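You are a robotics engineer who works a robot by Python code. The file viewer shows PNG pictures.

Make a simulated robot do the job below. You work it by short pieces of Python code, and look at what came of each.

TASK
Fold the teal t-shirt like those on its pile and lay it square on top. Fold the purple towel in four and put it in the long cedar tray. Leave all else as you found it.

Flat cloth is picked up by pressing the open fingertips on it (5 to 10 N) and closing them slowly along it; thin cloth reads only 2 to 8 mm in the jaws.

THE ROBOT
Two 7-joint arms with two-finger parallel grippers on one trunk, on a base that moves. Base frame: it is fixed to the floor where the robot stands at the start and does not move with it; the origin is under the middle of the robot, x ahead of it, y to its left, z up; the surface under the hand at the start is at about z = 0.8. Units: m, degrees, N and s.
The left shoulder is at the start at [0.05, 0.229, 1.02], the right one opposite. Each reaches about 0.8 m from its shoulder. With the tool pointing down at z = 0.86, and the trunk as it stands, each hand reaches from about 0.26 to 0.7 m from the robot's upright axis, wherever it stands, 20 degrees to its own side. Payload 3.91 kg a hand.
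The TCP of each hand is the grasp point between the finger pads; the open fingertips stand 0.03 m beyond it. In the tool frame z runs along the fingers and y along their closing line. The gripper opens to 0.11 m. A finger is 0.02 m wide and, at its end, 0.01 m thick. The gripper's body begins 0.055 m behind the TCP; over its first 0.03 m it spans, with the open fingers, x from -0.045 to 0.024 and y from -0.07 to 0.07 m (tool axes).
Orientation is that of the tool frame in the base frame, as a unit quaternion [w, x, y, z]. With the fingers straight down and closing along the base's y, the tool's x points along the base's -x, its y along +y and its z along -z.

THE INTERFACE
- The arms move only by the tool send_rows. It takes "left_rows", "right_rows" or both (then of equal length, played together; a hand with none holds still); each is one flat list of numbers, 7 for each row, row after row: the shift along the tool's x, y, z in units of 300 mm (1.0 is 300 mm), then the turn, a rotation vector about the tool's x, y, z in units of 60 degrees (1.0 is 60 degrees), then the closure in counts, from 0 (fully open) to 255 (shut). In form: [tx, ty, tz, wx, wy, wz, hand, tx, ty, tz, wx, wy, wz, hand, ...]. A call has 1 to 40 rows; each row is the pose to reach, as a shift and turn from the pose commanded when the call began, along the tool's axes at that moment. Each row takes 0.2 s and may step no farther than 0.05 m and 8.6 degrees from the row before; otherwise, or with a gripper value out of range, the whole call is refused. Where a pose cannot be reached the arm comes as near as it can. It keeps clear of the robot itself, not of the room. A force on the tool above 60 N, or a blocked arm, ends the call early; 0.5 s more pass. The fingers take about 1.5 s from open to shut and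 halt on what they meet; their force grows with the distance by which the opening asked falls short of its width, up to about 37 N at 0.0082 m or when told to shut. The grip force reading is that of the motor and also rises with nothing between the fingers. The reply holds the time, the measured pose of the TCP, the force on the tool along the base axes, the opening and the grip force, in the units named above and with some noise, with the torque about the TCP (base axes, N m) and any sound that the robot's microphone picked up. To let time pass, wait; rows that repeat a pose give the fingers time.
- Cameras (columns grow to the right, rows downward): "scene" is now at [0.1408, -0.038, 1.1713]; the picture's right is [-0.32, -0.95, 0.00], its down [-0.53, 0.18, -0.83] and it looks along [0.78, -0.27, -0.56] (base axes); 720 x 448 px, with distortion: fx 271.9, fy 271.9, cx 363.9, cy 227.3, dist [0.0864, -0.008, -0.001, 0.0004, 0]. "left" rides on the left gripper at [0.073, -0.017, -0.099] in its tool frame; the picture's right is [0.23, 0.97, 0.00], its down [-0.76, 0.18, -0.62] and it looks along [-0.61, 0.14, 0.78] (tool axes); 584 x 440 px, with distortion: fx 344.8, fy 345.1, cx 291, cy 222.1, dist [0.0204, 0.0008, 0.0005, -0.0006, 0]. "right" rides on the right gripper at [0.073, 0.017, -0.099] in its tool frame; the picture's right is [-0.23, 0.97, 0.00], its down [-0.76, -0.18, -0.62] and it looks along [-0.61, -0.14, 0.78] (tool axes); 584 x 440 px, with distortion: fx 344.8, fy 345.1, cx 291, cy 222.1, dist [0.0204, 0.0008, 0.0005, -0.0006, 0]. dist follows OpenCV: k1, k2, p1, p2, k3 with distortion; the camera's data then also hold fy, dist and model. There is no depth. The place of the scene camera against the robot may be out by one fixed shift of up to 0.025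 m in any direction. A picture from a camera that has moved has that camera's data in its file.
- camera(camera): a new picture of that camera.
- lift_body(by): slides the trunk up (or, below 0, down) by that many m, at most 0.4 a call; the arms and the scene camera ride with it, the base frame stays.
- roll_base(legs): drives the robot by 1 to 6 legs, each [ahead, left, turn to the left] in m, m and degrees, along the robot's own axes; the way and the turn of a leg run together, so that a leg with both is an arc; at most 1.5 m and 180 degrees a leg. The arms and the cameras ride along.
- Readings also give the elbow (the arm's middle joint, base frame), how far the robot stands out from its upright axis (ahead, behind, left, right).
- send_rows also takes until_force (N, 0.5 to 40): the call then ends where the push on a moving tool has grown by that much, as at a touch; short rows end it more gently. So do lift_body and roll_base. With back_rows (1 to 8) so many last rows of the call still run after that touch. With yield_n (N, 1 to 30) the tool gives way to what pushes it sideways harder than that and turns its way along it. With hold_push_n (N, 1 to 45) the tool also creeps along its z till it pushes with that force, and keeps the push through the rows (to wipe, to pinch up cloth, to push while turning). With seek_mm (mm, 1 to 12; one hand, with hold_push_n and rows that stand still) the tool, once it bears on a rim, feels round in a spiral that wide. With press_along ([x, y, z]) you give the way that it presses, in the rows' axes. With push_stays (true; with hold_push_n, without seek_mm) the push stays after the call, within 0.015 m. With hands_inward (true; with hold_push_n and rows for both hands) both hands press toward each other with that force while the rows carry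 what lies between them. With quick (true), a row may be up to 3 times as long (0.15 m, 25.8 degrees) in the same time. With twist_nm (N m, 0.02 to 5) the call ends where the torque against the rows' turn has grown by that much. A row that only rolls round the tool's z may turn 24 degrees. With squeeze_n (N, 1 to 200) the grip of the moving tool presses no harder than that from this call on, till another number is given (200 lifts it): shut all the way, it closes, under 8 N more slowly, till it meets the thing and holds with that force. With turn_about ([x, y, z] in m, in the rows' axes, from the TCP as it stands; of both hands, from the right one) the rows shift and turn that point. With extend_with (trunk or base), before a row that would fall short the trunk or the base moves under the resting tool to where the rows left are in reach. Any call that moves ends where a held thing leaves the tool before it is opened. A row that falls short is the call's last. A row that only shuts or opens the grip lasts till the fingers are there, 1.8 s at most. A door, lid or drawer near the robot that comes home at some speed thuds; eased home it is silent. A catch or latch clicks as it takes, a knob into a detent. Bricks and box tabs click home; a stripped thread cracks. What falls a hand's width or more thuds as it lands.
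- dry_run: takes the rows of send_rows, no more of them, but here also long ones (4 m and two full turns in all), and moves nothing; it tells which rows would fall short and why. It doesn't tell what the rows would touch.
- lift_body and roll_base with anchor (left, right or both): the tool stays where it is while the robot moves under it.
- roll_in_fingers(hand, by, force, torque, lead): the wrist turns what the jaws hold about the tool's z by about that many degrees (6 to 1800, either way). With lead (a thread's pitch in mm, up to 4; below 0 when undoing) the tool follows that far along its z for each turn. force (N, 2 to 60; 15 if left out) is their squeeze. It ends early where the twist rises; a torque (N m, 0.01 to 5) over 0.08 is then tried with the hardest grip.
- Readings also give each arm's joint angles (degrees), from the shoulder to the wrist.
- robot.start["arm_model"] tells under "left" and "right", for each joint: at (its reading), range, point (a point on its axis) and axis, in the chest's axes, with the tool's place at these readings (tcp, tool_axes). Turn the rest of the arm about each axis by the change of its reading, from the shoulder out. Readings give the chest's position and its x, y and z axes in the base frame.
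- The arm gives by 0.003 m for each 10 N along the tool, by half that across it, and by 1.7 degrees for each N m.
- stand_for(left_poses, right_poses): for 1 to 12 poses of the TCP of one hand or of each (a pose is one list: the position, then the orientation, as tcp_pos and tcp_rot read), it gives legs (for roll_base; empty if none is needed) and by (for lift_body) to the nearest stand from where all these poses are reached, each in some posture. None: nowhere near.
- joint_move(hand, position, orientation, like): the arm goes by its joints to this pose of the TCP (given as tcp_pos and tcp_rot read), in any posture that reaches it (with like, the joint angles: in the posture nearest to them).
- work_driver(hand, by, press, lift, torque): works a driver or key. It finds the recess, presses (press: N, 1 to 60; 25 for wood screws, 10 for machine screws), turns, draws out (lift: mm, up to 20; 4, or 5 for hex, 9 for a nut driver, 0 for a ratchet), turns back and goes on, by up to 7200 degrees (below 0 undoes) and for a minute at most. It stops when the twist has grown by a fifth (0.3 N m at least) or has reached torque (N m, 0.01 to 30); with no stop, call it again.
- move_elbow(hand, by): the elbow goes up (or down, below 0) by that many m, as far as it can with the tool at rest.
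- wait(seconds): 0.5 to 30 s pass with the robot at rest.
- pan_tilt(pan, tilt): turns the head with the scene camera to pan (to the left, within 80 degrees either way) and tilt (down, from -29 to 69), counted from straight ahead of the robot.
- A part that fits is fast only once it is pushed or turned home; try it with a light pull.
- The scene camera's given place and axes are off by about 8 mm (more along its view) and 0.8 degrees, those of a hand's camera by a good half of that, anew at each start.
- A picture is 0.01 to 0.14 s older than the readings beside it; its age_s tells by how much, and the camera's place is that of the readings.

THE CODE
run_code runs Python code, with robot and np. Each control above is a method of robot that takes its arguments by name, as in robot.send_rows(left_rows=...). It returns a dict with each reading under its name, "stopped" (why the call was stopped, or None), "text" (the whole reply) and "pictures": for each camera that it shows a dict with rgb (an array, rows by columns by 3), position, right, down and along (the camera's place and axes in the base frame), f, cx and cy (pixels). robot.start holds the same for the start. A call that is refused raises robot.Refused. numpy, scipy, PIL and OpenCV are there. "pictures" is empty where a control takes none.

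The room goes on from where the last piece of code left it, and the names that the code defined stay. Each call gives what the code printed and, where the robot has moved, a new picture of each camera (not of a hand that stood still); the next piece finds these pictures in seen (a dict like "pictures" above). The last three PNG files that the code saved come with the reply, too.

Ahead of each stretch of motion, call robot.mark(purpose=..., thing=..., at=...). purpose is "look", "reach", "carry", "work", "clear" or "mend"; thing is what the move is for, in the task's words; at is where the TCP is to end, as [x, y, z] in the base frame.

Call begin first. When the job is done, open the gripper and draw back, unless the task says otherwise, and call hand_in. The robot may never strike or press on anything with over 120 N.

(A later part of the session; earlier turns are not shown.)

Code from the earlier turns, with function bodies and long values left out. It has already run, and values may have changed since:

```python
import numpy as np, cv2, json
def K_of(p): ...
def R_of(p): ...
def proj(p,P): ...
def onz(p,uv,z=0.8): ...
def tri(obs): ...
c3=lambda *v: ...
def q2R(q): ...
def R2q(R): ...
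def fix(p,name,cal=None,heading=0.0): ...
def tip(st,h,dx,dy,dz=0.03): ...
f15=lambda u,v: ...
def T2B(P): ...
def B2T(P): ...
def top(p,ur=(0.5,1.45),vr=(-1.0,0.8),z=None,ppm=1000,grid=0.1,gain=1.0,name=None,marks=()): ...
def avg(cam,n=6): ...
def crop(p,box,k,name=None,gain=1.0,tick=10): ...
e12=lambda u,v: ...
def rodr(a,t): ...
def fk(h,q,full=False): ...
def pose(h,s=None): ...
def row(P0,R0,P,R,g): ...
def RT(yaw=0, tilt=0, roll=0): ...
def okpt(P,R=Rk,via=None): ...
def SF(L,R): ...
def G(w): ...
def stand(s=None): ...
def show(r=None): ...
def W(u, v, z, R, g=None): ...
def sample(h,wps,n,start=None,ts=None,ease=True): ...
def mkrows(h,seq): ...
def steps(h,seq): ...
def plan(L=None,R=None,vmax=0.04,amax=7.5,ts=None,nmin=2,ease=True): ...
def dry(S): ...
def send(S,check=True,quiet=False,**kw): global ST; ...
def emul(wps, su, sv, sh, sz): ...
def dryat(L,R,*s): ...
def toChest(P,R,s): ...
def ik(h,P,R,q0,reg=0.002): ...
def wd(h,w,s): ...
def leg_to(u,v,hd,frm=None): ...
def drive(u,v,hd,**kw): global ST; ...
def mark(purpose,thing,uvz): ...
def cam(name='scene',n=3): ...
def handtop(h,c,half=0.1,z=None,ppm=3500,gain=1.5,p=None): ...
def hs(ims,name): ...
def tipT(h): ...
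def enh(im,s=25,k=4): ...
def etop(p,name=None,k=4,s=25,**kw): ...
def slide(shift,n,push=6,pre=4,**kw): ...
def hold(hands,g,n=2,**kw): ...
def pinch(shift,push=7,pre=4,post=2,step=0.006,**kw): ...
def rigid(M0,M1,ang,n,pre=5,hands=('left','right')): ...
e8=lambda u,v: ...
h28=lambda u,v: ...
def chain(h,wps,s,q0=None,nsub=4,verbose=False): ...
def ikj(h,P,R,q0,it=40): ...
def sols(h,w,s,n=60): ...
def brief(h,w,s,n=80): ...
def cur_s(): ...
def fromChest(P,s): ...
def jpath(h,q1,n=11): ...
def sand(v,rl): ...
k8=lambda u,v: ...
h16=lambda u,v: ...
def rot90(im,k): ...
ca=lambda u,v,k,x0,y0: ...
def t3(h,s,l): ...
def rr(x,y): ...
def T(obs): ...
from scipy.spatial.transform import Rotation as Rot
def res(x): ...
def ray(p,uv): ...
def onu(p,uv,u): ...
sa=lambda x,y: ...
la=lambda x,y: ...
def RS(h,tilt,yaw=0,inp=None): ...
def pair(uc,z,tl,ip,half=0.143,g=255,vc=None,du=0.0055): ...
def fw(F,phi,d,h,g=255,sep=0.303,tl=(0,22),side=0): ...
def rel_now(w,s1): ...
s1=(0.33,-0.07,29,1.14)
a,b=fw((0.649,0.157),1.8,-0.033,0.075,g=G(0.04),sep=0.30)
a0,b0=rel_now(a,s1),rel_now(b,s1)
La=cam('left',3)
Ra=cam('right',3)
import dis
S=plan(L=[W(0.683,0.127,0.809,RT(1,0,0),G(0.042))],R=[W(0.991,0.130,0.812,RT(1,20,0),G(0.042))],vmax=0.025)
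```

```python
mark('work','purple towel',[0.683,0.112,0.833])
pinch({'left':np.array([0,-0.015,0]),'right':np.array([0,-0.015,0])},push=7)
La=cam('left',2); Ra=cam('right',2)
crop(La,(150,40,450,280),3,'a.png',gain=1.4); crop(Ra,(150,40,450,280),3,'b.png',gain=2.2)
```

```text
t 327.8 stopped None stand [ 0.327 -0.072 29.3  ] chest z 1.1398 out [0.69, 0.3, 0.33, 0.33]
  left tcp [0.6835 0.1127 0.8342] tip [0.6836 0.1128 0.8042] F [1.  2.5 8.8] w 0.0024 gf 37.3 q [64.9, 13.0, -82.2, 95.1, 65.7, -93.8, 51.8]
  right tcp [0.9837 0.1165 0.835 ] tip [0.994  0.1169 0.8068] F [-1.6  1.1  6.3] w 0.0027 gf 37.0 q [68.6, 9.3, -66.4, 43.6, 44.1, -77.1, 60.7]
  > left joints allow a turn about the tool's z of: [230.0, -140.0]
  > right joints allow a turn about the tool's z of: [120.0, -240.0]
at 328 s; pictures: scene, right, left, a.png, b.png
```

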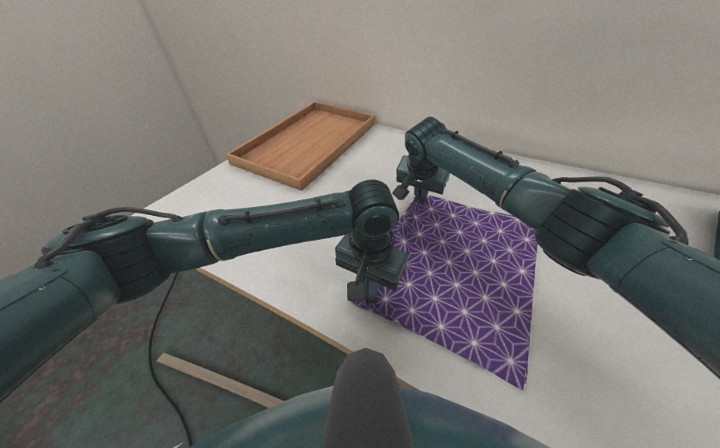

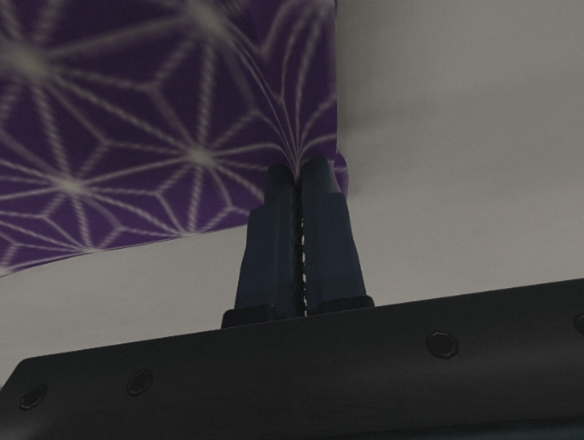

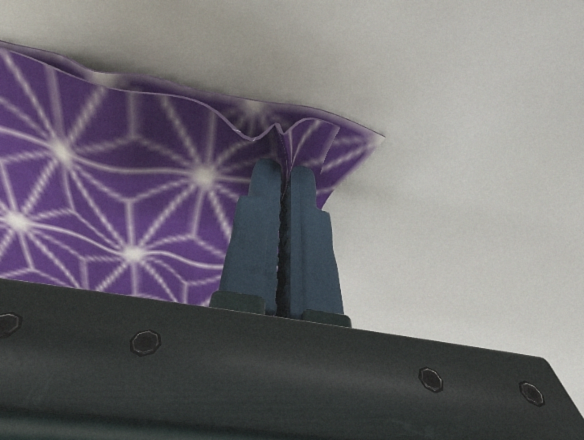

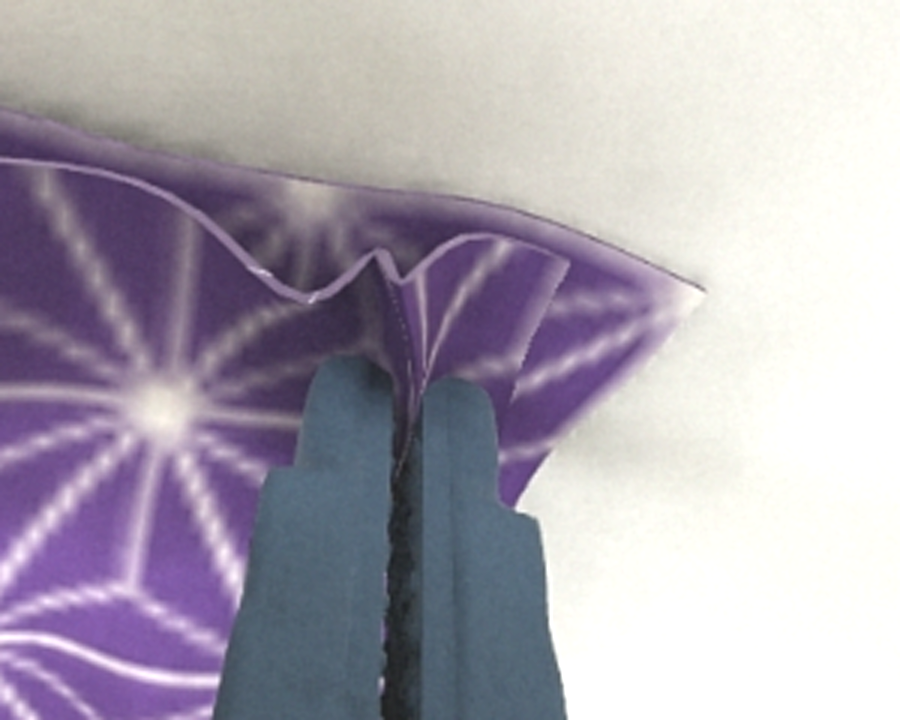

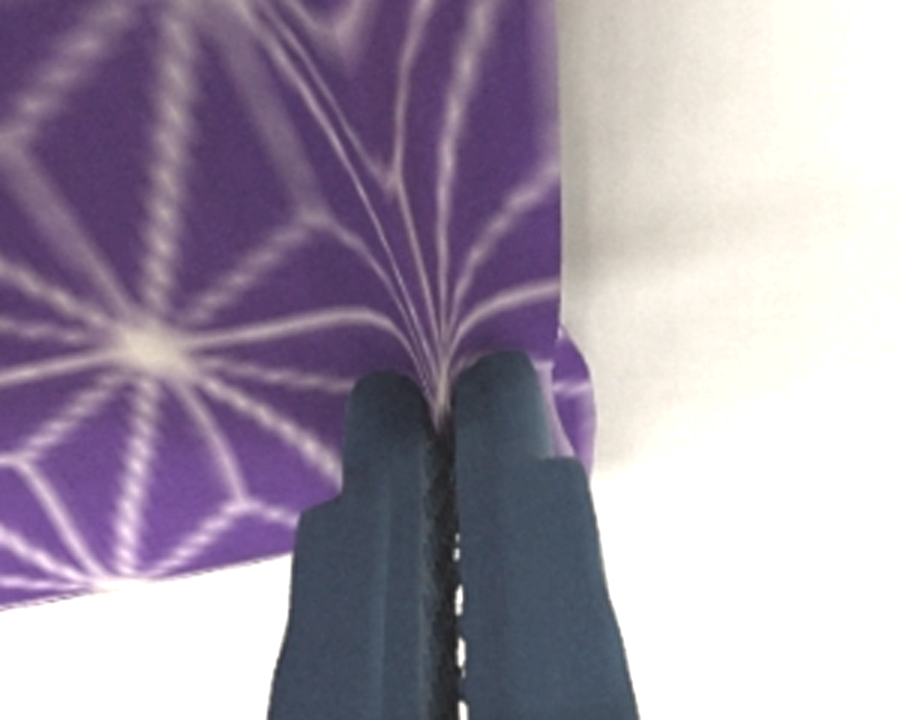

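```python
S=plan(L=[W(0.6836,0.108,0.845,RT(1,0,0),255)],R=[W(0.994,0.112,0.847,RT(1,20,0),255)],vmax=0.02)
mark('work','purple towel',[0.684,0.108,0.875])
send(S)
La=cam('left',2); Ra=cam('right',2); Sa=cam('scene',3)
crop(La,(150,20,450,260),3,'a.png',gain=1.4); crop(Ra,(150,20,450,260),3,'b.png',gain=2.2)
```

```text
t 330.1 stopped None stand [ 0.327 -0.072 29.3  ] chest z 1.1399 out [0.69, 0.3, 0.33, 0.34]
  left tcp [0.6826 0.1078 0.8715] tip [0.6825 0.1079 0.8415] F [0.7 0.  0.1] w 0.0024 gf 37.4 q [67.7, 12.4, -79.4, 97.5, 69.0, -98.0, 53.2]
  right tcp [0.9839 0.109  0.871 ] tip [0.9941 0.109  0.8428] F [-1.1 -0.1  0.2] w 0.0027 gf 37.4 q [70.8, 11.8, -65.1, 49.0, 44.8, -83.2, 60.9]
  > left joints allow a turn about the tool's z of: [230.0, -130.0]
  > right joints allow a turn about the tool's z of: [140.0, -240.0]
at 330 s; pictures: scene, right, left, a.png, b.png
```

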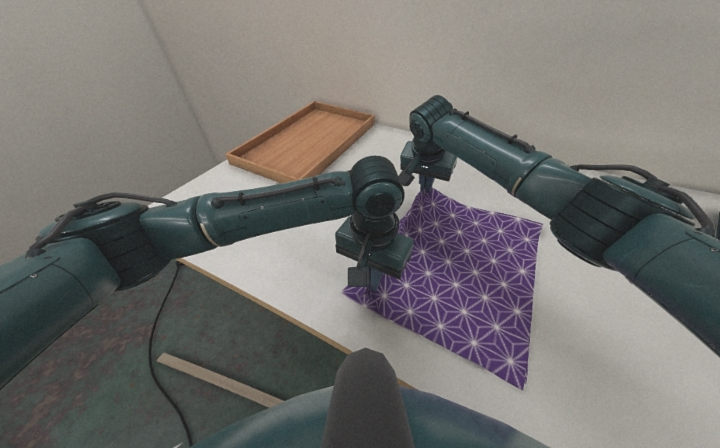

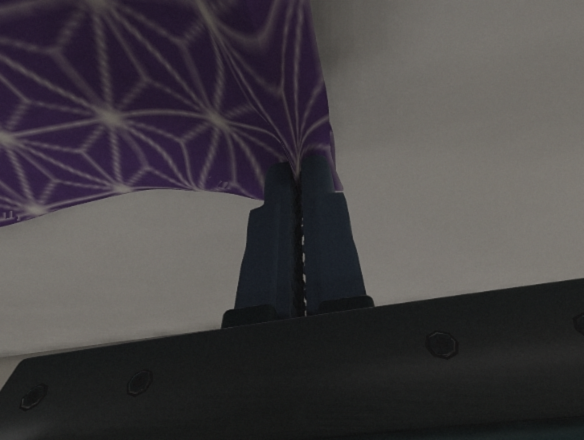

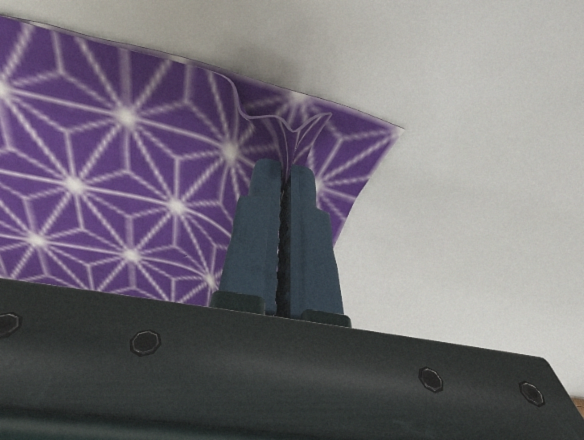

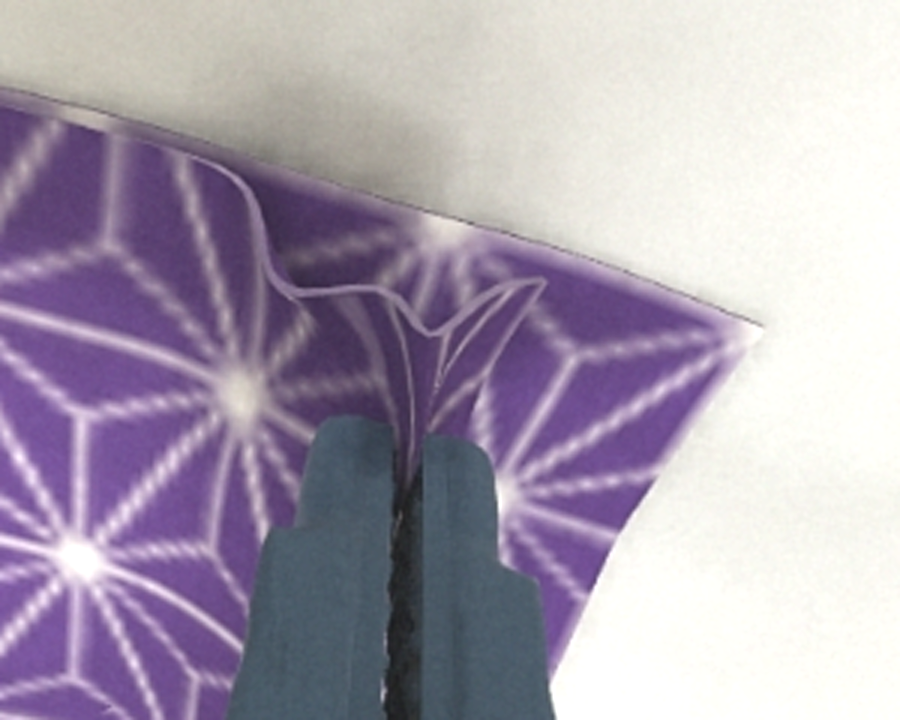

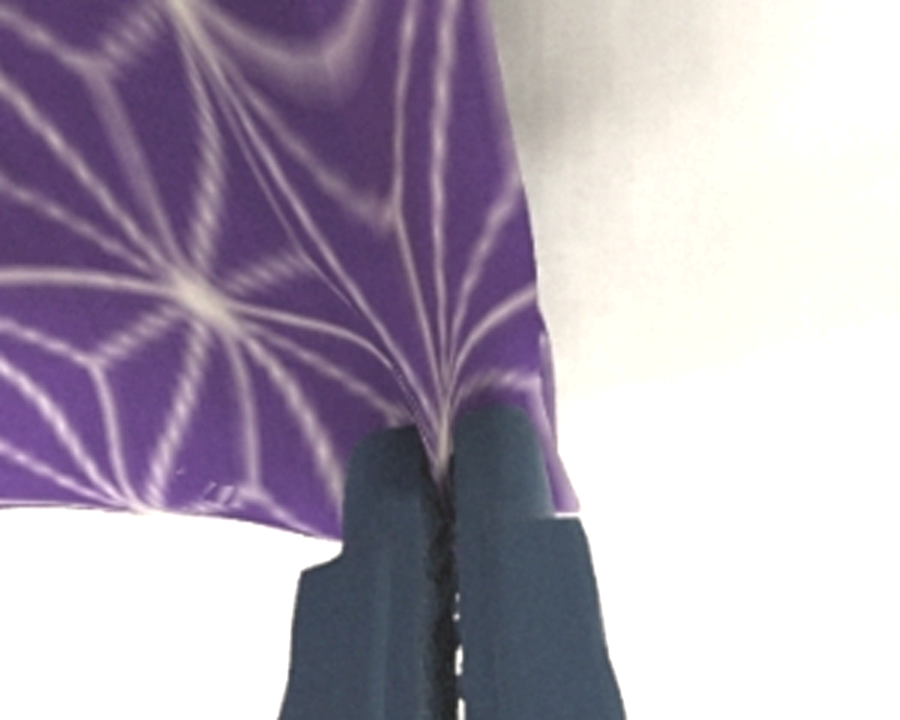

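```python
top(Sa,ur=(0.55,1.1),vr=(-0.3,0.3),ppm=1500,grid=0.05,name='a.png',gain=1.2,z=0.805)
top(La,ur=(0.6,0.85),vr=(-0.02,0.23),ppm=3200,grid=0.02,name='b.png',gain=1.3,z=0.804)
```

```text
at 330 s; pictures: a.png, b.png
```

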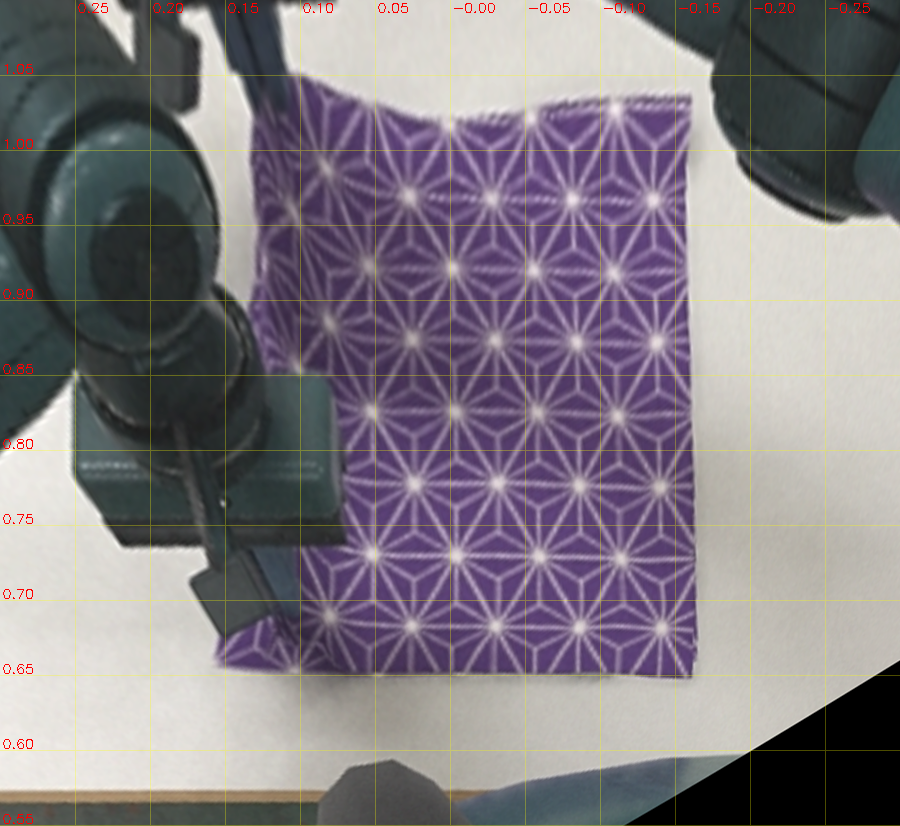

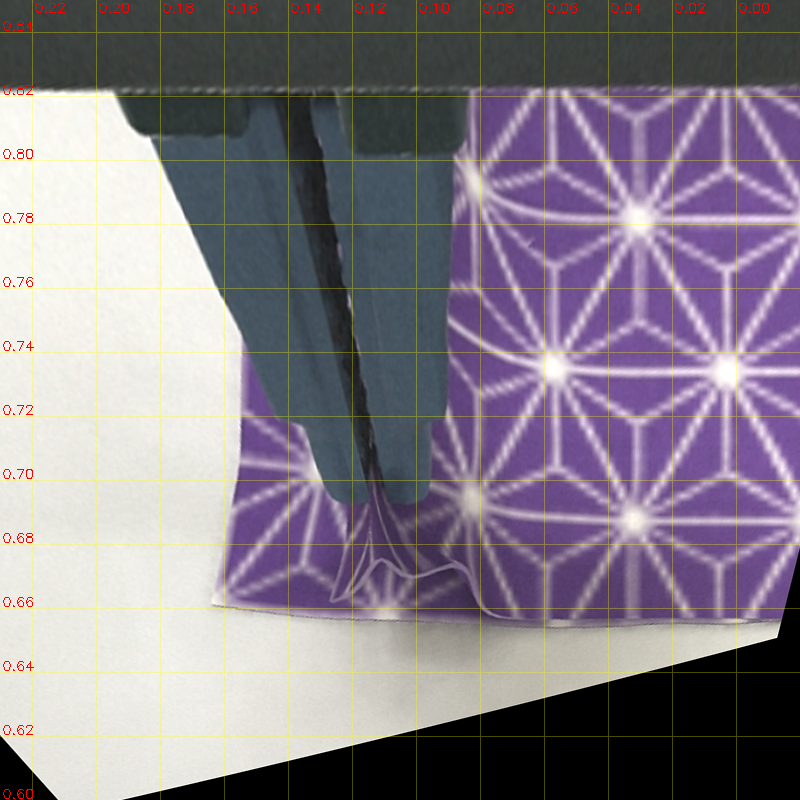

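```python
mark('mend','purple towel',[0.683,0.128,0.836])
Rl,Rr=RT(1,0,0),RT(1,20,0)
rowsL=[W(0.683,0.109,0.825,Rl,255),W(0.683,0.112,0.812,Rl,255),W(0.683,0.113,0.8055,Rl,255)]
rowsR=[W(0.994,0.112,0.827,Rr,255),W(0.994,0.115,0.814,Rr,255),W(0.994,0.117,0.808,Rr,255)]
for w_,dv in ((0.014,0.005),(0.024,0.009),(0.034,0.013),(0.043,0.017),(0.043,0.017)):
    rowsL.append(W(0.683,0.113+dv,0.8055,Rl,G(w_))); rowsR.append(W(0.994,0.117+dv,0.808,Rr,G(w_)))
rowsL+=[W(0.683,0.130,0.82,Rl,G(0.043)),W(0.684,0.124,0.84,Rl,G(0.05))]; rowsR+=[W(0.992,0.134,0.822,Rr,G(0.043)),W(0.990,0.128,0.842,Rr,G(0.05))]
S={'left':rowsL,'right':rowsR}
send(S)
La=cam('left',2); Ra=cam('right',2); Sa=cam('scene',3)
top(La,ur=(0.6,0.85),vr=(-0.02,0.23),ppm=3200,grid=0.02,name='b.png',gain=1.3,z=0.804)
top(Sa,ur=(0.55,1.1),vr=(-0.3,0.3),ppm=1500,grid=0.05,name='a.png',gain=1.2,z=0.805)
```

```text
t 332.9 stopped None stand [ 0.327 -0.072 29.3  ] chest z 1.1399 out [0.7, 0.3, 0.34, 0.33]
  left tcp [0.6836 0.1238 0.8694] tip [0.6837 0.1236 0.8394] F [0.4 0.  0.1] w 0.0498 gf 0.0 q [67.1, 14.8, -78.4, 97.8, 68.8, -97.6, 51.4]
  right tcp [0.9799 0.128  0.8699] tip [0.9902 0.1282 0.8417] F [-0.7 -0.2  0.3] w 0.0498 gf 0.0 q [71.0, 8.3, -64.1, 45.2, 43.0, -82.0, 61.5]
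  > left joints allow a turn about the tool's z of: [220.0, -130.0]
  > right joints allow a turn about the tool's z of: [120.0, -240.0]
at 333 s; pictures: scene, right, left, b.png, a.png
```

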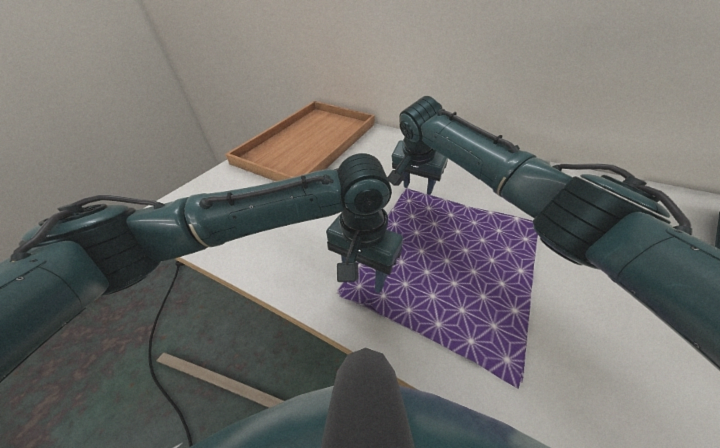

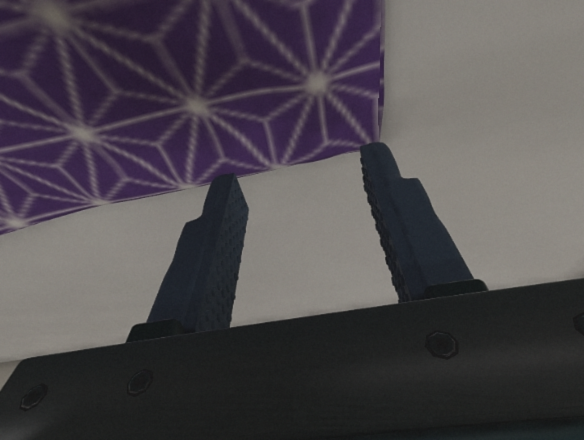

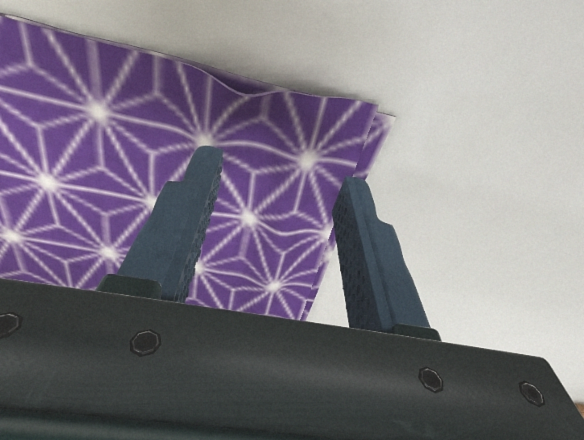

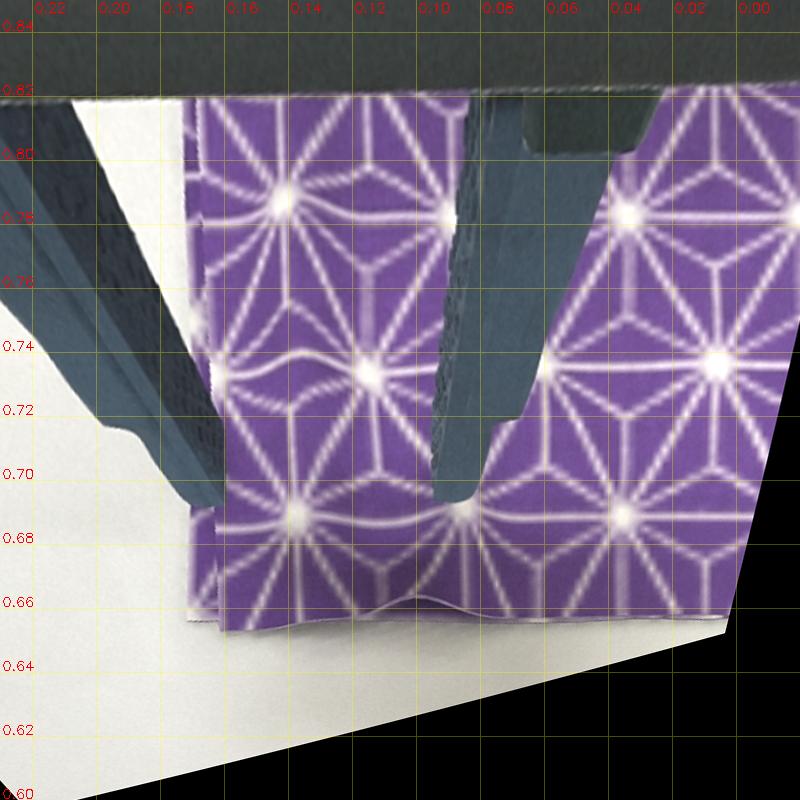

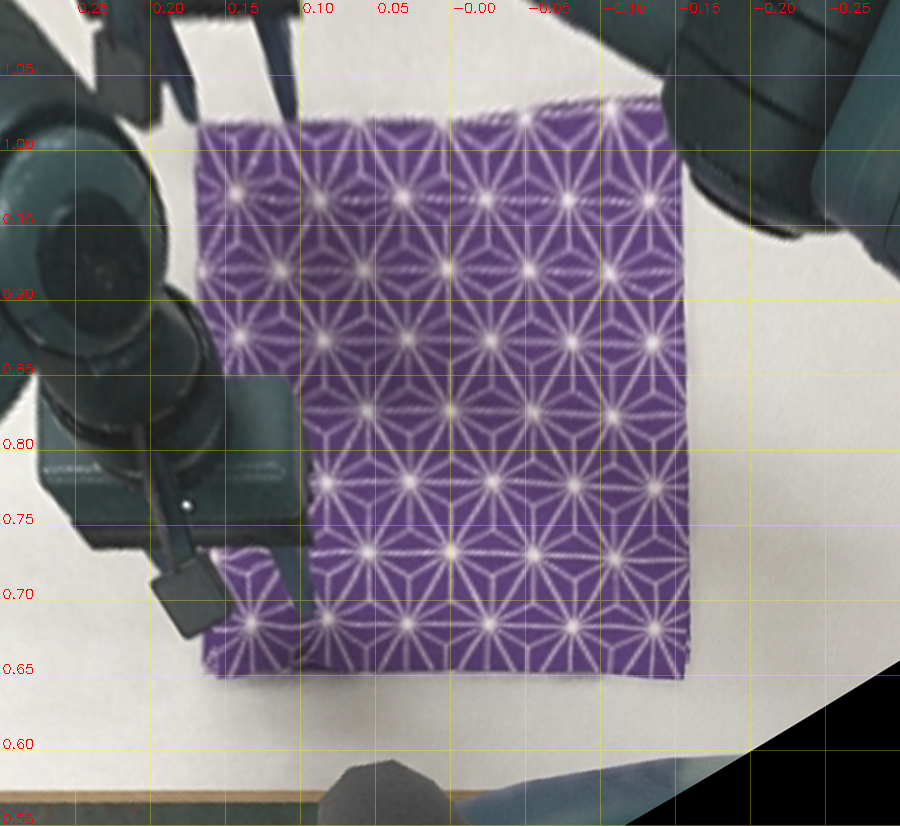

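```python
S=plan(L=[W(0.692,0.03,0.838,RT(0,0,0),G(0.095)),W(0.695,-0.003,0.809,RT(0,0,0),G(0.10))],R=[W(0.978,0.033,0.838,RT(0,4,0),G(0.095)),W(0.975,0.0,0.809,RT(0,0,0),G(0.10))],vmax=0.022)
mark('reach','purple towel',[0.695,-0.003,0.839])
send(S)
S=rigid(np.array([0.835,0.006,0]),np.array([0.687,0.075,0]),-90.7,24)
print(len(S['left']), [np.round(B2T(S[h][-1][0]),3) for h in S], dry(S))
```

```text
t 335.5 stopped None stand [ 0.327 -0.072 29.3  ] chest z 1.1398 out [0.65, 0.3, 0.3, 0.41]
  left tcp [ 0.6947 -0.0028  0.838 ] tip [ 0.6948 -0.0027  0.808 ] F [ 0.3 -0.   0.4] w 0.0993 gf 0.1 q [64.7, -5.3, -84.8, 85.7, 63.9, -95.3, 59.2]
  right tcp [9.746e-01 3.000e-04 8.392e-01] tip [9.746e-01 4.000e-04 8.092e-01] F [-0.1  0.2 -0.3] w 0.0993 gf 0.0 q [64.5, 25.0, -56.8, 54.0, 58.9, -92.6, 50.3]
  > left joints allow a turn about the tool's z of: [230.0, -130.0]
  > right joints allow a turn about the tool's z of: [130.0, -220.0]
Traceback (most recent call last):
  File "code120", line 4, in <module>
    S=rigid(np.array([0.835,0.006,0]),np.array([0.687,0.075,0]),-90.7,24)
  File "code55", line 8, in rigid
    A=T2B([*M0,0]); B=T2B([*M1,0])
  File "code6", line 4, in T2B
    def T2B(P): return np.asarray(P,float)@Rt.T
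                       ~~~~~~~~~~~~~~~~~~~^~~~~
ValueError: matmul: Input operand 1 has a mismatch in its core dimension 0, with gufunc signature (n?,k),(k,m?)->(n?,m?) (size 3 is different from 4)
at 336 s; pictures: scene, right, left
```

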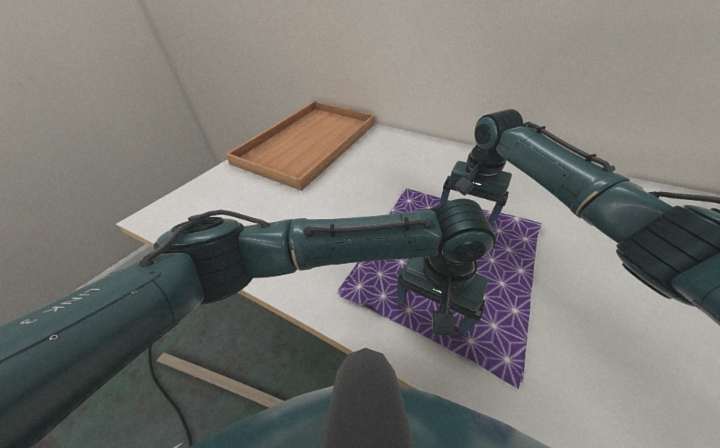

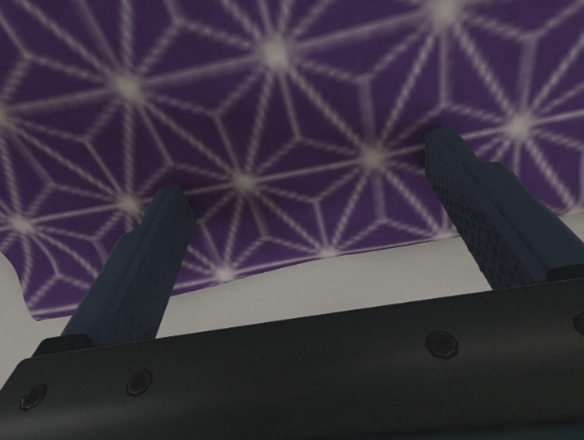

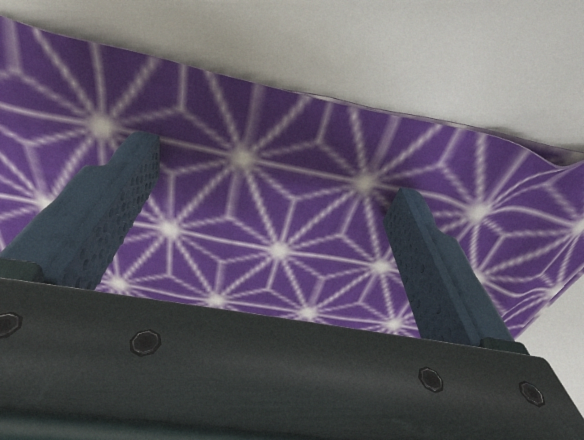

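```python
M0=np.array([0.835,0.006]); M1=np.array([0.687,0.075]); Mm=M0+(M1-M0)*np.array([0.2,0.33])
Sfull=rigid(M0,M1,-90.7,24); print(dry(Sfull))
S=rigid(M0,Mm,-30,9)
mark('work','purple towel',[0.678,0.215,0.835])
send(S,hold_push_n=5,push_stays=False) if False else send(S,hold_push_n=5)
Sa=cam('scene',3)
top(Sa,ur=(0.5,1.1),vr=(-0.3,0.3),ppm=1500,grid=0.05,name='a.png',gain=1.2,z=0.805)
```

```text
right hand would fall short: row 27, 28, 29 (row 27: joint 6, 7 at its end (1 is at the shoulder); short by 0.008 m and 2.0 degrees; the last pose is in reach with the trunk moved by -0.15 m; with extend_with the robot looks for a place from which the rows are in reach)
t 338.8 stopped None stand [ 0.327 -0.072 29.3  ] chest z 1.1398 out [0.6, 0.3, 0.32, 0.47]
  left tcp [0.6794 0.0903 0.8338] tip [0.6797 0.0903 0.8038] F [ 0.2 -1.1  4.6] w 0.0993 gf 0.0 q [67.4, 11.0, -86.1, 96.0, 67.5, -91.4, 24.7]
  right tcp [ 0.9241 -0.0455  0.8353] tip [ 0.9242 -0.0456  0.8053] F [1.3 0.5 4.4] w 0.0993 gf 0.1 q [53.2, 35.8, -50.1, 78.0, 57.6, -98.1, 88.2]
  > left joints allow a turn about the tool's z of: [200.0, -160.0]
  > right joints allow a turn about the tool's z of: [110.0, -260.0]
at 339 s; pictures: scene, right, left, a.png
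```

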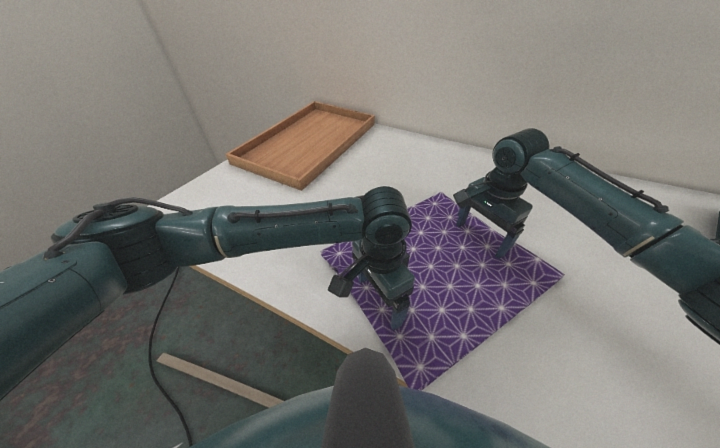

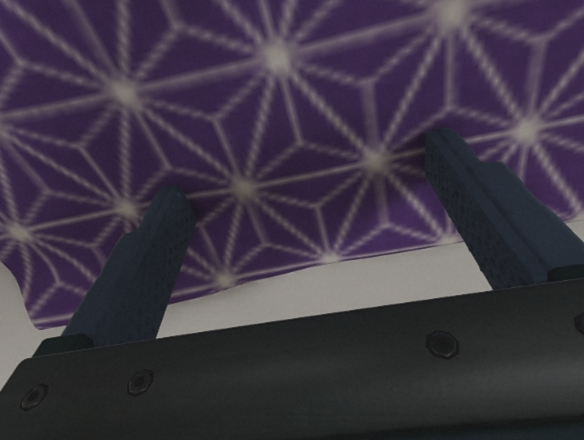

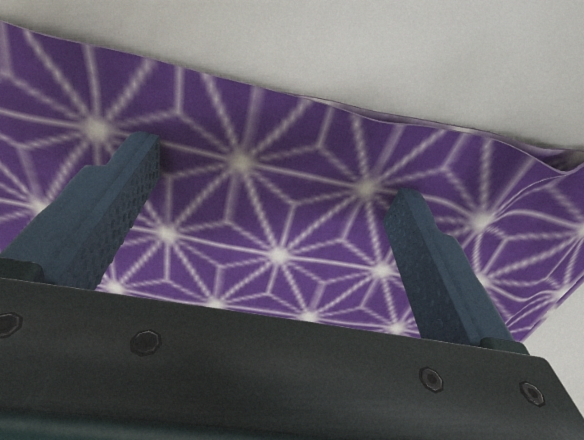

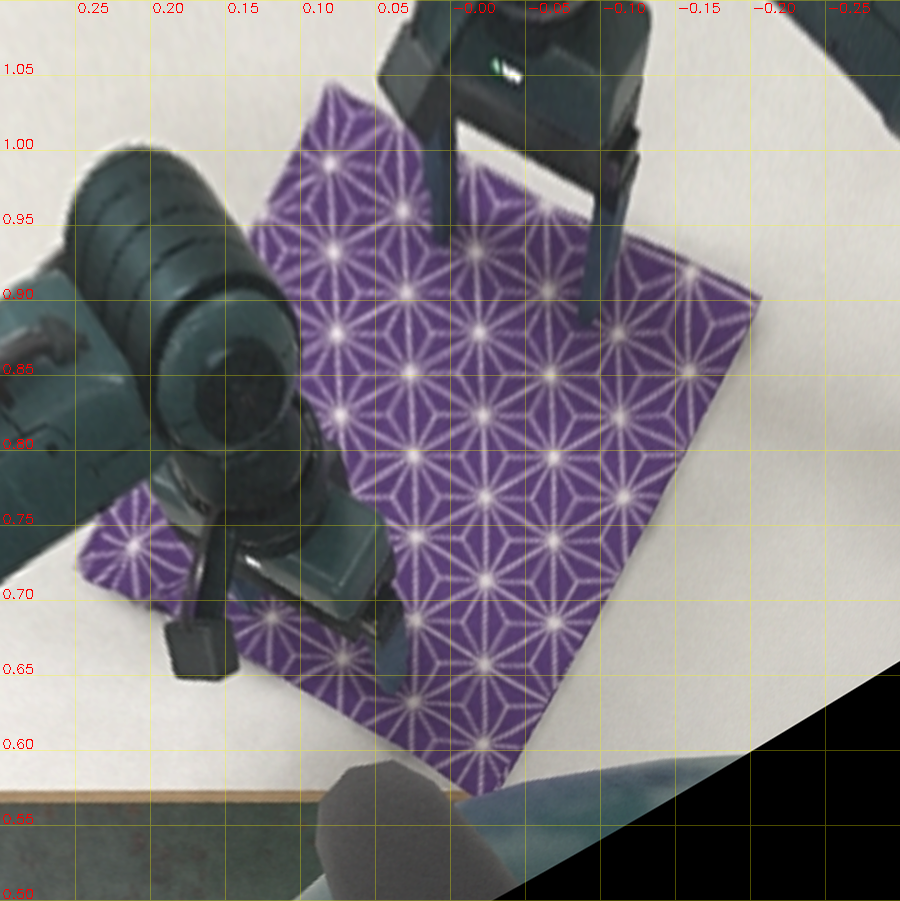

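```python
for v1 in (0.075,0.10,0.13,0.16):
    S=rigid(Mm,np.array([0.687,v1]),-60.7,16,pre=2)
    print(v1,dry(S)[:200])
def tiltS(S,h,ang,pre):
    n=len(S[h]); out=[]
    for i,(P_,R_,g_) in enumerate(S[h]):
        f=max(0,(i-pre+1)/(n-pre)); tip=P_+0.03*R_[:,2]
        R2=R_@Rot.from_euler('y',ang*f,degrees=True).as_matrix()
        out.append((tip-0.03*R2[:,2],R2,g_))
    S=dict(S); S[h]=out; return S
for ang in (10,-10,18):
    S=tiltS(rigid(Mm,np.array([0.687,0.075]),-60.7,16,pre=2),'right',ang,2)
    print(ang,np.round(B2T(S['right'][-1][1][:,2]),2),dry(S)[:200])
```

```text
0.075 right hand would fall short: row 16, 17, 18 (row 16: joint 6, 7 at its end (1 is at the shoulder); short by 0.003 m and 1.0 degrees; another posture of the arm reaches the last pose; with extend_with 
0.1 right hand would fall short: row 16, 17, 18 (row 16: joint 6, 7 at its end (1 is at the shoulder); short by 0.008 m and 2.0 degrees; another posture of the arm reaches the last pose; with extend_with 
0.13 right hand would fall short: row 16, 17, 18 (row 16: joint 6, 7 at its end (1 is at the shoulder); short by 0.012 m and 3.0 degrees; the last pose is in reach with the trunk moved by -0.15 m; with ext
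0.16 right hand would fall short: row 16, 17, 18 (row 16: joint 6, 7 at its end (1 is at the shoulder); short by 0.014 m and 3.0 degrees; the last pose is in reach with the trunk moved by -0.15 m; with ext
10 [-0.    0.17 -0.99] every row is in reach
-10 [-0.   -0.18 -0.98] right hand would fall short: row 15, 16, 17, 18 (row 15: joint 6, 7 at its end (1 is at the shoulder); short by 0.013 m and 3.0 degrees; another posture of the arm reaches the last pose; with extend_w
18 [-0.    0.3  -0.95] every row is in reach
at 339 s; pictures: scene
```

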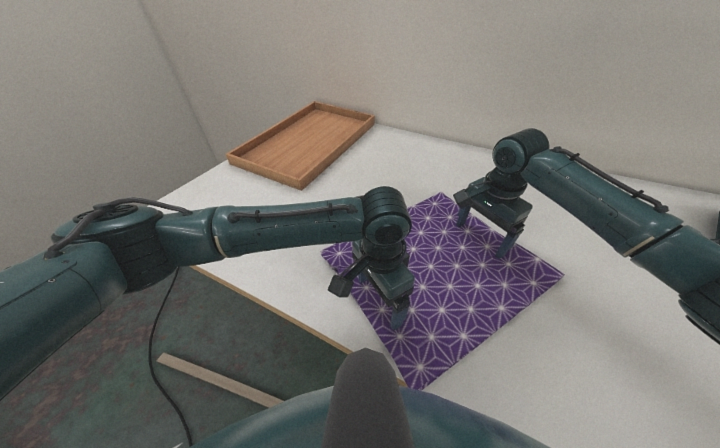

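```python
S=tiltS(rigid(Mm,np.array([0.688,0.07]),-60.7,16,pre=2),'right',11,2)
send(S,hold_push_n=5)
Sa=cam('scene',3)
top(Sa,ur=(0.45,1.0),vr=(-0.25,0.35),ppm=1500,grid=0.05,name='a.png',gain=1.2,z=0.805)
```

```text
t 342.8 stopped None stand [ 0.327 -0.072 29.3  ] chest z 1.1399 out [0.5, 0.3, 0.41, 0.49]
  left tcp [0.6806 0.2108 0.8346] tip [0.6807 0.2105 0.8046] F [-1.1 -0.1  6.3] w 0.0991 gf 0.0 q [72.5, 26.6, -88.4, 95.4, 74.2, -84.8, -50.6]
  right tcp [ 0.6825 -0.0747  0.8347] tip [ 0.6825 -0.0691  0.8052] F [ 0.9 -0.6  3.9] w 0.0993 gf 0.5 q [11.7, 40.1, -30.3, 135.1, 47.1, -104.7, 173.8]
  > left joints allow a turn about the tool's z of: [120.0, -240.0]
  > right joints allow a turn about the tool's z of: [10.0, -360.0]
at 344 s; pictures: scene, right, left, a.png
```

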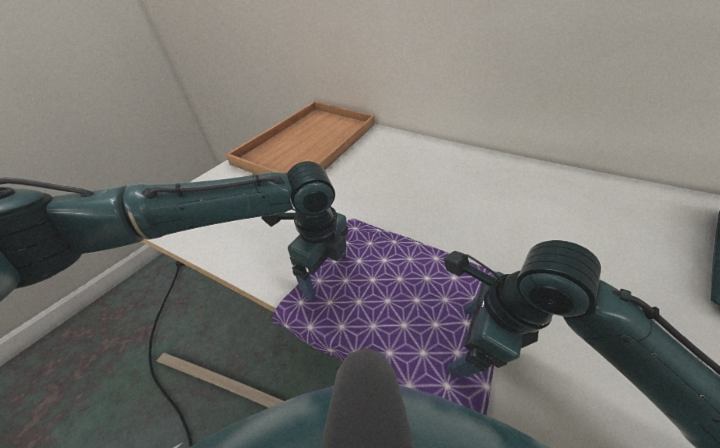

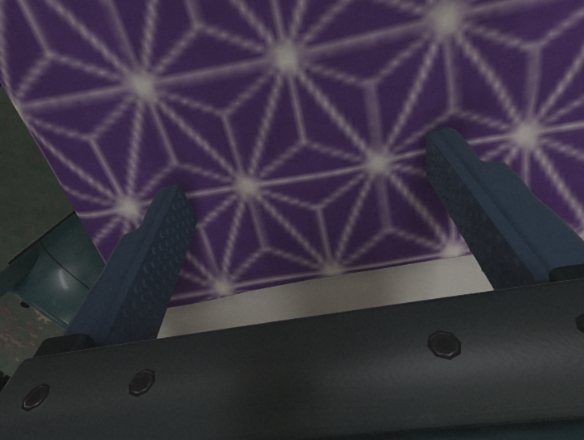

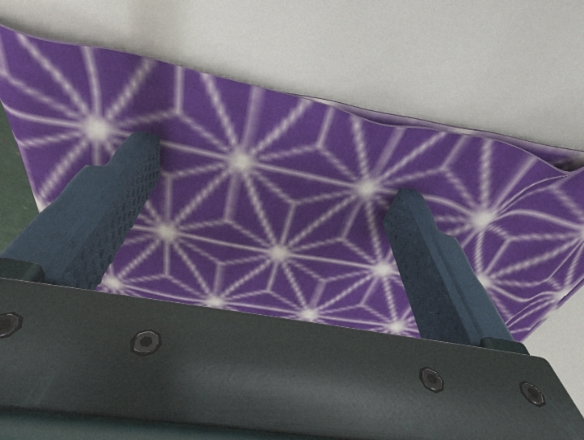

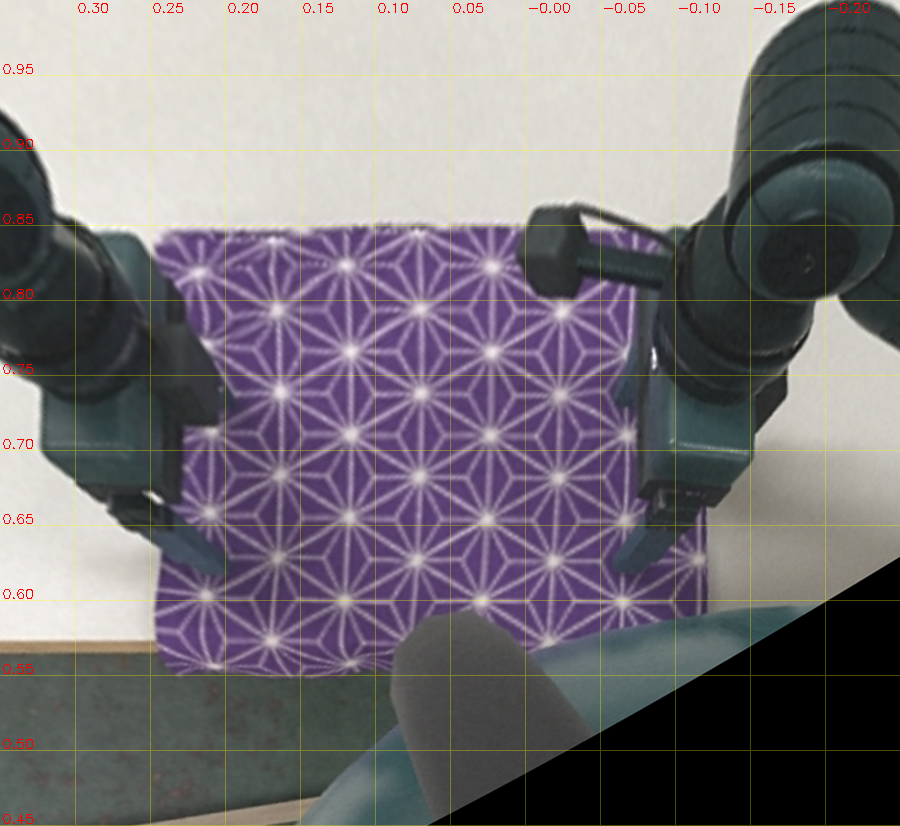

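```python
mark('reach','purple towel',[0.49,0.215,0.776])
ST=robot.lift_body(by=1.218-cur_s()[3])
drive(0.10,0.05,0)
go=G(0.10)
Lw=[W(0.515,0.17,0.885,RT(-10,25,90),go),W(0.50,0.205,0.84,RT(0,58,90),go),W(0.52,0.215,0.775,RT(0,88,90),go)]
Rw=[W(0.45,-0.12,0.885,RT(0,22,40),go),W(0.48,-0.11,0.84,RT(0,55,-35),go),W(0.52,-0.098,0.775,RT(0,88,-90),go)]
S=plan(L=Lw,R=Rw,vmax=0.04,amax=8)
print(len(S['left']),dry(S))
```

```text
t 347.7 stopped None stand [ 0.104  0.047 -0.7  ] chest z 1.2184 out [0.5, 0.3, 0.41, 0.48]
  left tcp [0.5492 0.1214 0.91  ] tip [0.5489 0.1212 0.88  ] F [ 0.2 -0.2  0.3] w 0.0993 gf 0.1 q [72.4, 26.5, -88.7, 95.0, 74.4, -84.7, -50.8]
  right tcp [ 0.4089 -0.1277  0.9105] tip [ 0.4114 -0.1227  0.881 ] F [-0.4 -0.2 -0.5] w 0.0993 gf 0.0 q [10.1, 38.3, -28.7, 134.8, 46.0, -105.9, 172.2]
Traceback (most recent call last):
  File "code124", line 8, in <module>
    print(len(S['left']),dry(S))
                         ~~~^^^
  File "code17", line 45, in dry
    def dry(S): return robot.dry_run(**{h+'_rows':mkrows(h,s) for h,s in S.items()})['text']
                       ~~~~~~~~~~~~~^^^^^^^^^^^^^^^^^^^^^^^^^^^^^^^^^^^^^^^^^^^^^^^^
Refused: rows must be a list of 7 to 280 entries
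at 348 s; pictures: scene, right, left
```

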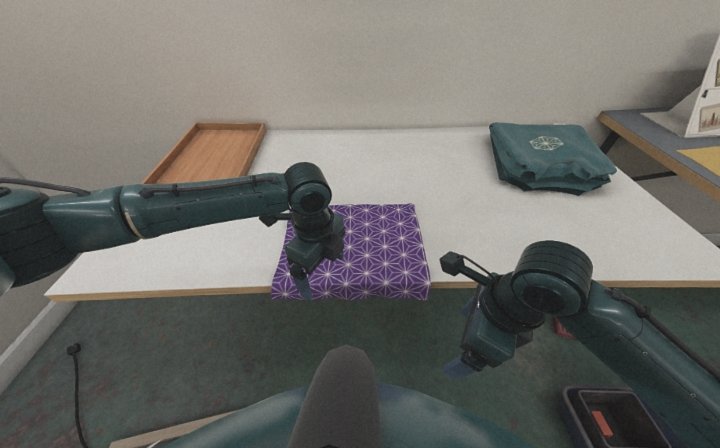

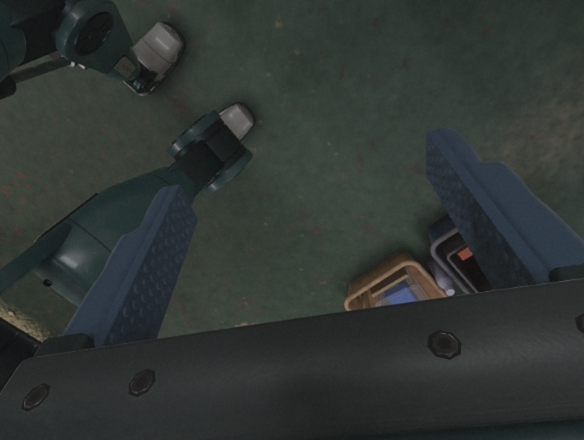

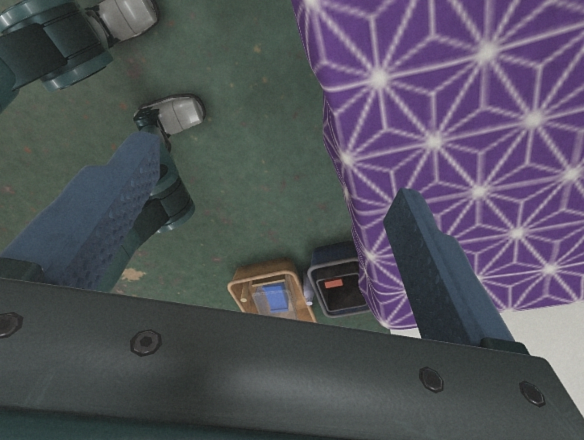

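```python
from scipy.spatial.transform import Slerp
def smooth(n,a=0.15):
    t=np.arange(1,n+1)/n; vm=1/(1-a)
    return np.where(t<a,vm*t*t/(2*a),np.where(t>1-a,1-vm*(1-t)**2/(2*a),vm*(t-a/2)))
n=36; S={'left':[],'right':[]}
pl=pose('left'); pr=pose('right'); tl0=tipT('left'); tr0=tipT('right')
def resid(R0,Rn): return Rot.from_matrix(Rn.T@R0).as_rotvec()
eL=resid(pl[1],RT(0,0,121)); eR=resid(pr[1],RT(0,0,121)); print(np.degrees(eL),np.degrees(eR))
for f in smooth(n):
    ft=f**1.2
    zl=tl0[2]+(0.775-tl0[2])*f**2.5; ul=tl0[0]+(0.52-tl0[0])*f-0.03*np.sin(np.pi*f)
    S['left'].append(W(ul,tl0[1]+(0.215-tl0[1])*f,zl,RT(0,88*ft,121-31*f)@Rot.from_rotvec(eL*(1-f)).as_matrix(),go))
    S['right'].append(W(tr0[0]+(0.52-tr0[0])*f,tr0[1]+(-0.098-tr0[1])*f,tr0[2]+(0.775-tr0[2])*f**2.5,RT(0,88*ft,121-211*f)@Rot.from_rotvec(eR*(1-f)).as_matrix(),go))
print(dry(S))
print(max(np.degrees(Rot.from_matrix(S['right'][i][1].T@S['right'][i+1][1]).magnitude()) for i in range(n-1)))
```

```text
[ 0.29214401 -0.74738286 -0.62606949] [ 0.61737602 10.7177585  -0.94280902]
right hand would fall short: row 29, 30, 31, 32, 33, 34, 35, 36 (row 29: the arm would meet the robot's body; short by 0.002 m and 98.0 degrees; another posture of the arm reaches the last pose; with extend_with the robot looks for a place from which the rows are in reach)
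7.719566547422634
at 348 s; pictures: scene
```

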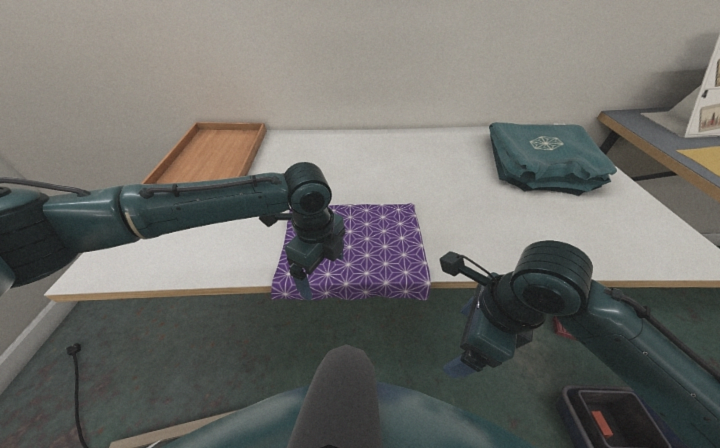

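```python
print(np.round(B2T(ST['right_elbow']),3), np.round(B2T(ST['left_elbow']),3))
def mk(bu,bv,bz,yaw,pw=1.2,uf=0.52,n=36,tf=88):
    S={'left':[],'right':[]}
    for f in smooth(n):
        ft=f**1.2; b=np.sin(np.pi*f)
        zl=tl0[2]+(0.775-tl0[2])*f**2.5; ul=tl0[0]+(uf-tl0[0])*f-0.03*b
        S['left'].append(W(ul,tl0[1]+(0.215-tl0[1])*f,zl,RT(0,tf*ft,121-31*f)@Rot.from_rotvec(eL*(1-f)).as_matrix(),go))
        S['right'].append(W(tr0[0]+(uf-tr0[0])*f+bu*b,tr0[1]+(-0.098-tr0[1])*f+bv*b,tr0[2]+(0.775-tr0[2])*f**2.5+bz*b,RT(yaw*f,tf*f**pw,121+yaw*f-(211+yaw)*f)@Rot.from_rotvec(eR*(1-f)).as_matrix(),go))
    return S
for args in ((0,0,0,12),(0,0,0,22),(0.05,-0.08,0.03,0),(0.05,-0.08,0.03,12),(0.08,0,0.05,0),(0.08,0,0.05,12),(0.06,0,0.03,12,2.0)):
    print(args,dry(mk(*args))[:170])
```

```text
[ 0.21  -0.366  0.976] [0.43  0.396 1.132]
(0, 0, 0, 12) right hand would fall short: row 27, 28, 29, 30, 31, 32, 33, 34, 35, 36 (row 27: the arm would meet the robot's body; short by 0.003 m and 117.0 degrees; another posture 
(0, 0, 0, 22) right hand would fall short: row 26, 27, 28, 29, 30, 31, 32, 33, 34, 35, 36 (row 26: the arm would meet the robot's body; short by 0.003 m and 120.0 degrees; another post
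(0.05, -0.08, 0.03, 0) right hand would fall short: row 29, 30, 31, 32, 33, 34, 35, 36 (row 29: the arm would meet the robot's body; short by 0.004 m and 95.0 degrees; another posture of the ar
(0.05, -0.08, 0.03, 12) right hand would fall short: row 27, 28, 29, 30, 31, 32, 33, 34, 35, 36 (row 27: the arm would meet the robot's body; short by 0.004 m and 112.0 degrees; another posture 
(0.08, 0, 0.05, 0) right hand would fall short: row 29, 30, 31, 32, 33, 34, 35, 36 (row 29: the arm would meet the robot's body; short by 0.004 m and 105.0 degrees; another posture of the a
(0.08, 0, 0.05, 12) right hand would fall short: row 27, 28, 29, 30, 31, 32, 33, 34, 35, 36 (row 27: the arm would meet the robot's body; short by 0.004 m and 120.0 degrees; another posture 
(0.06, 0, 0.03, 12, 2.0) right hand would fall short: row 28, 29, 30, 31, 32, 33, 34, 35, 36 (row 28: the arm would meet the robot's body; short by 0.004 m and 114.0 degrees; another posture of t
at 348 s; pictures: scene
```

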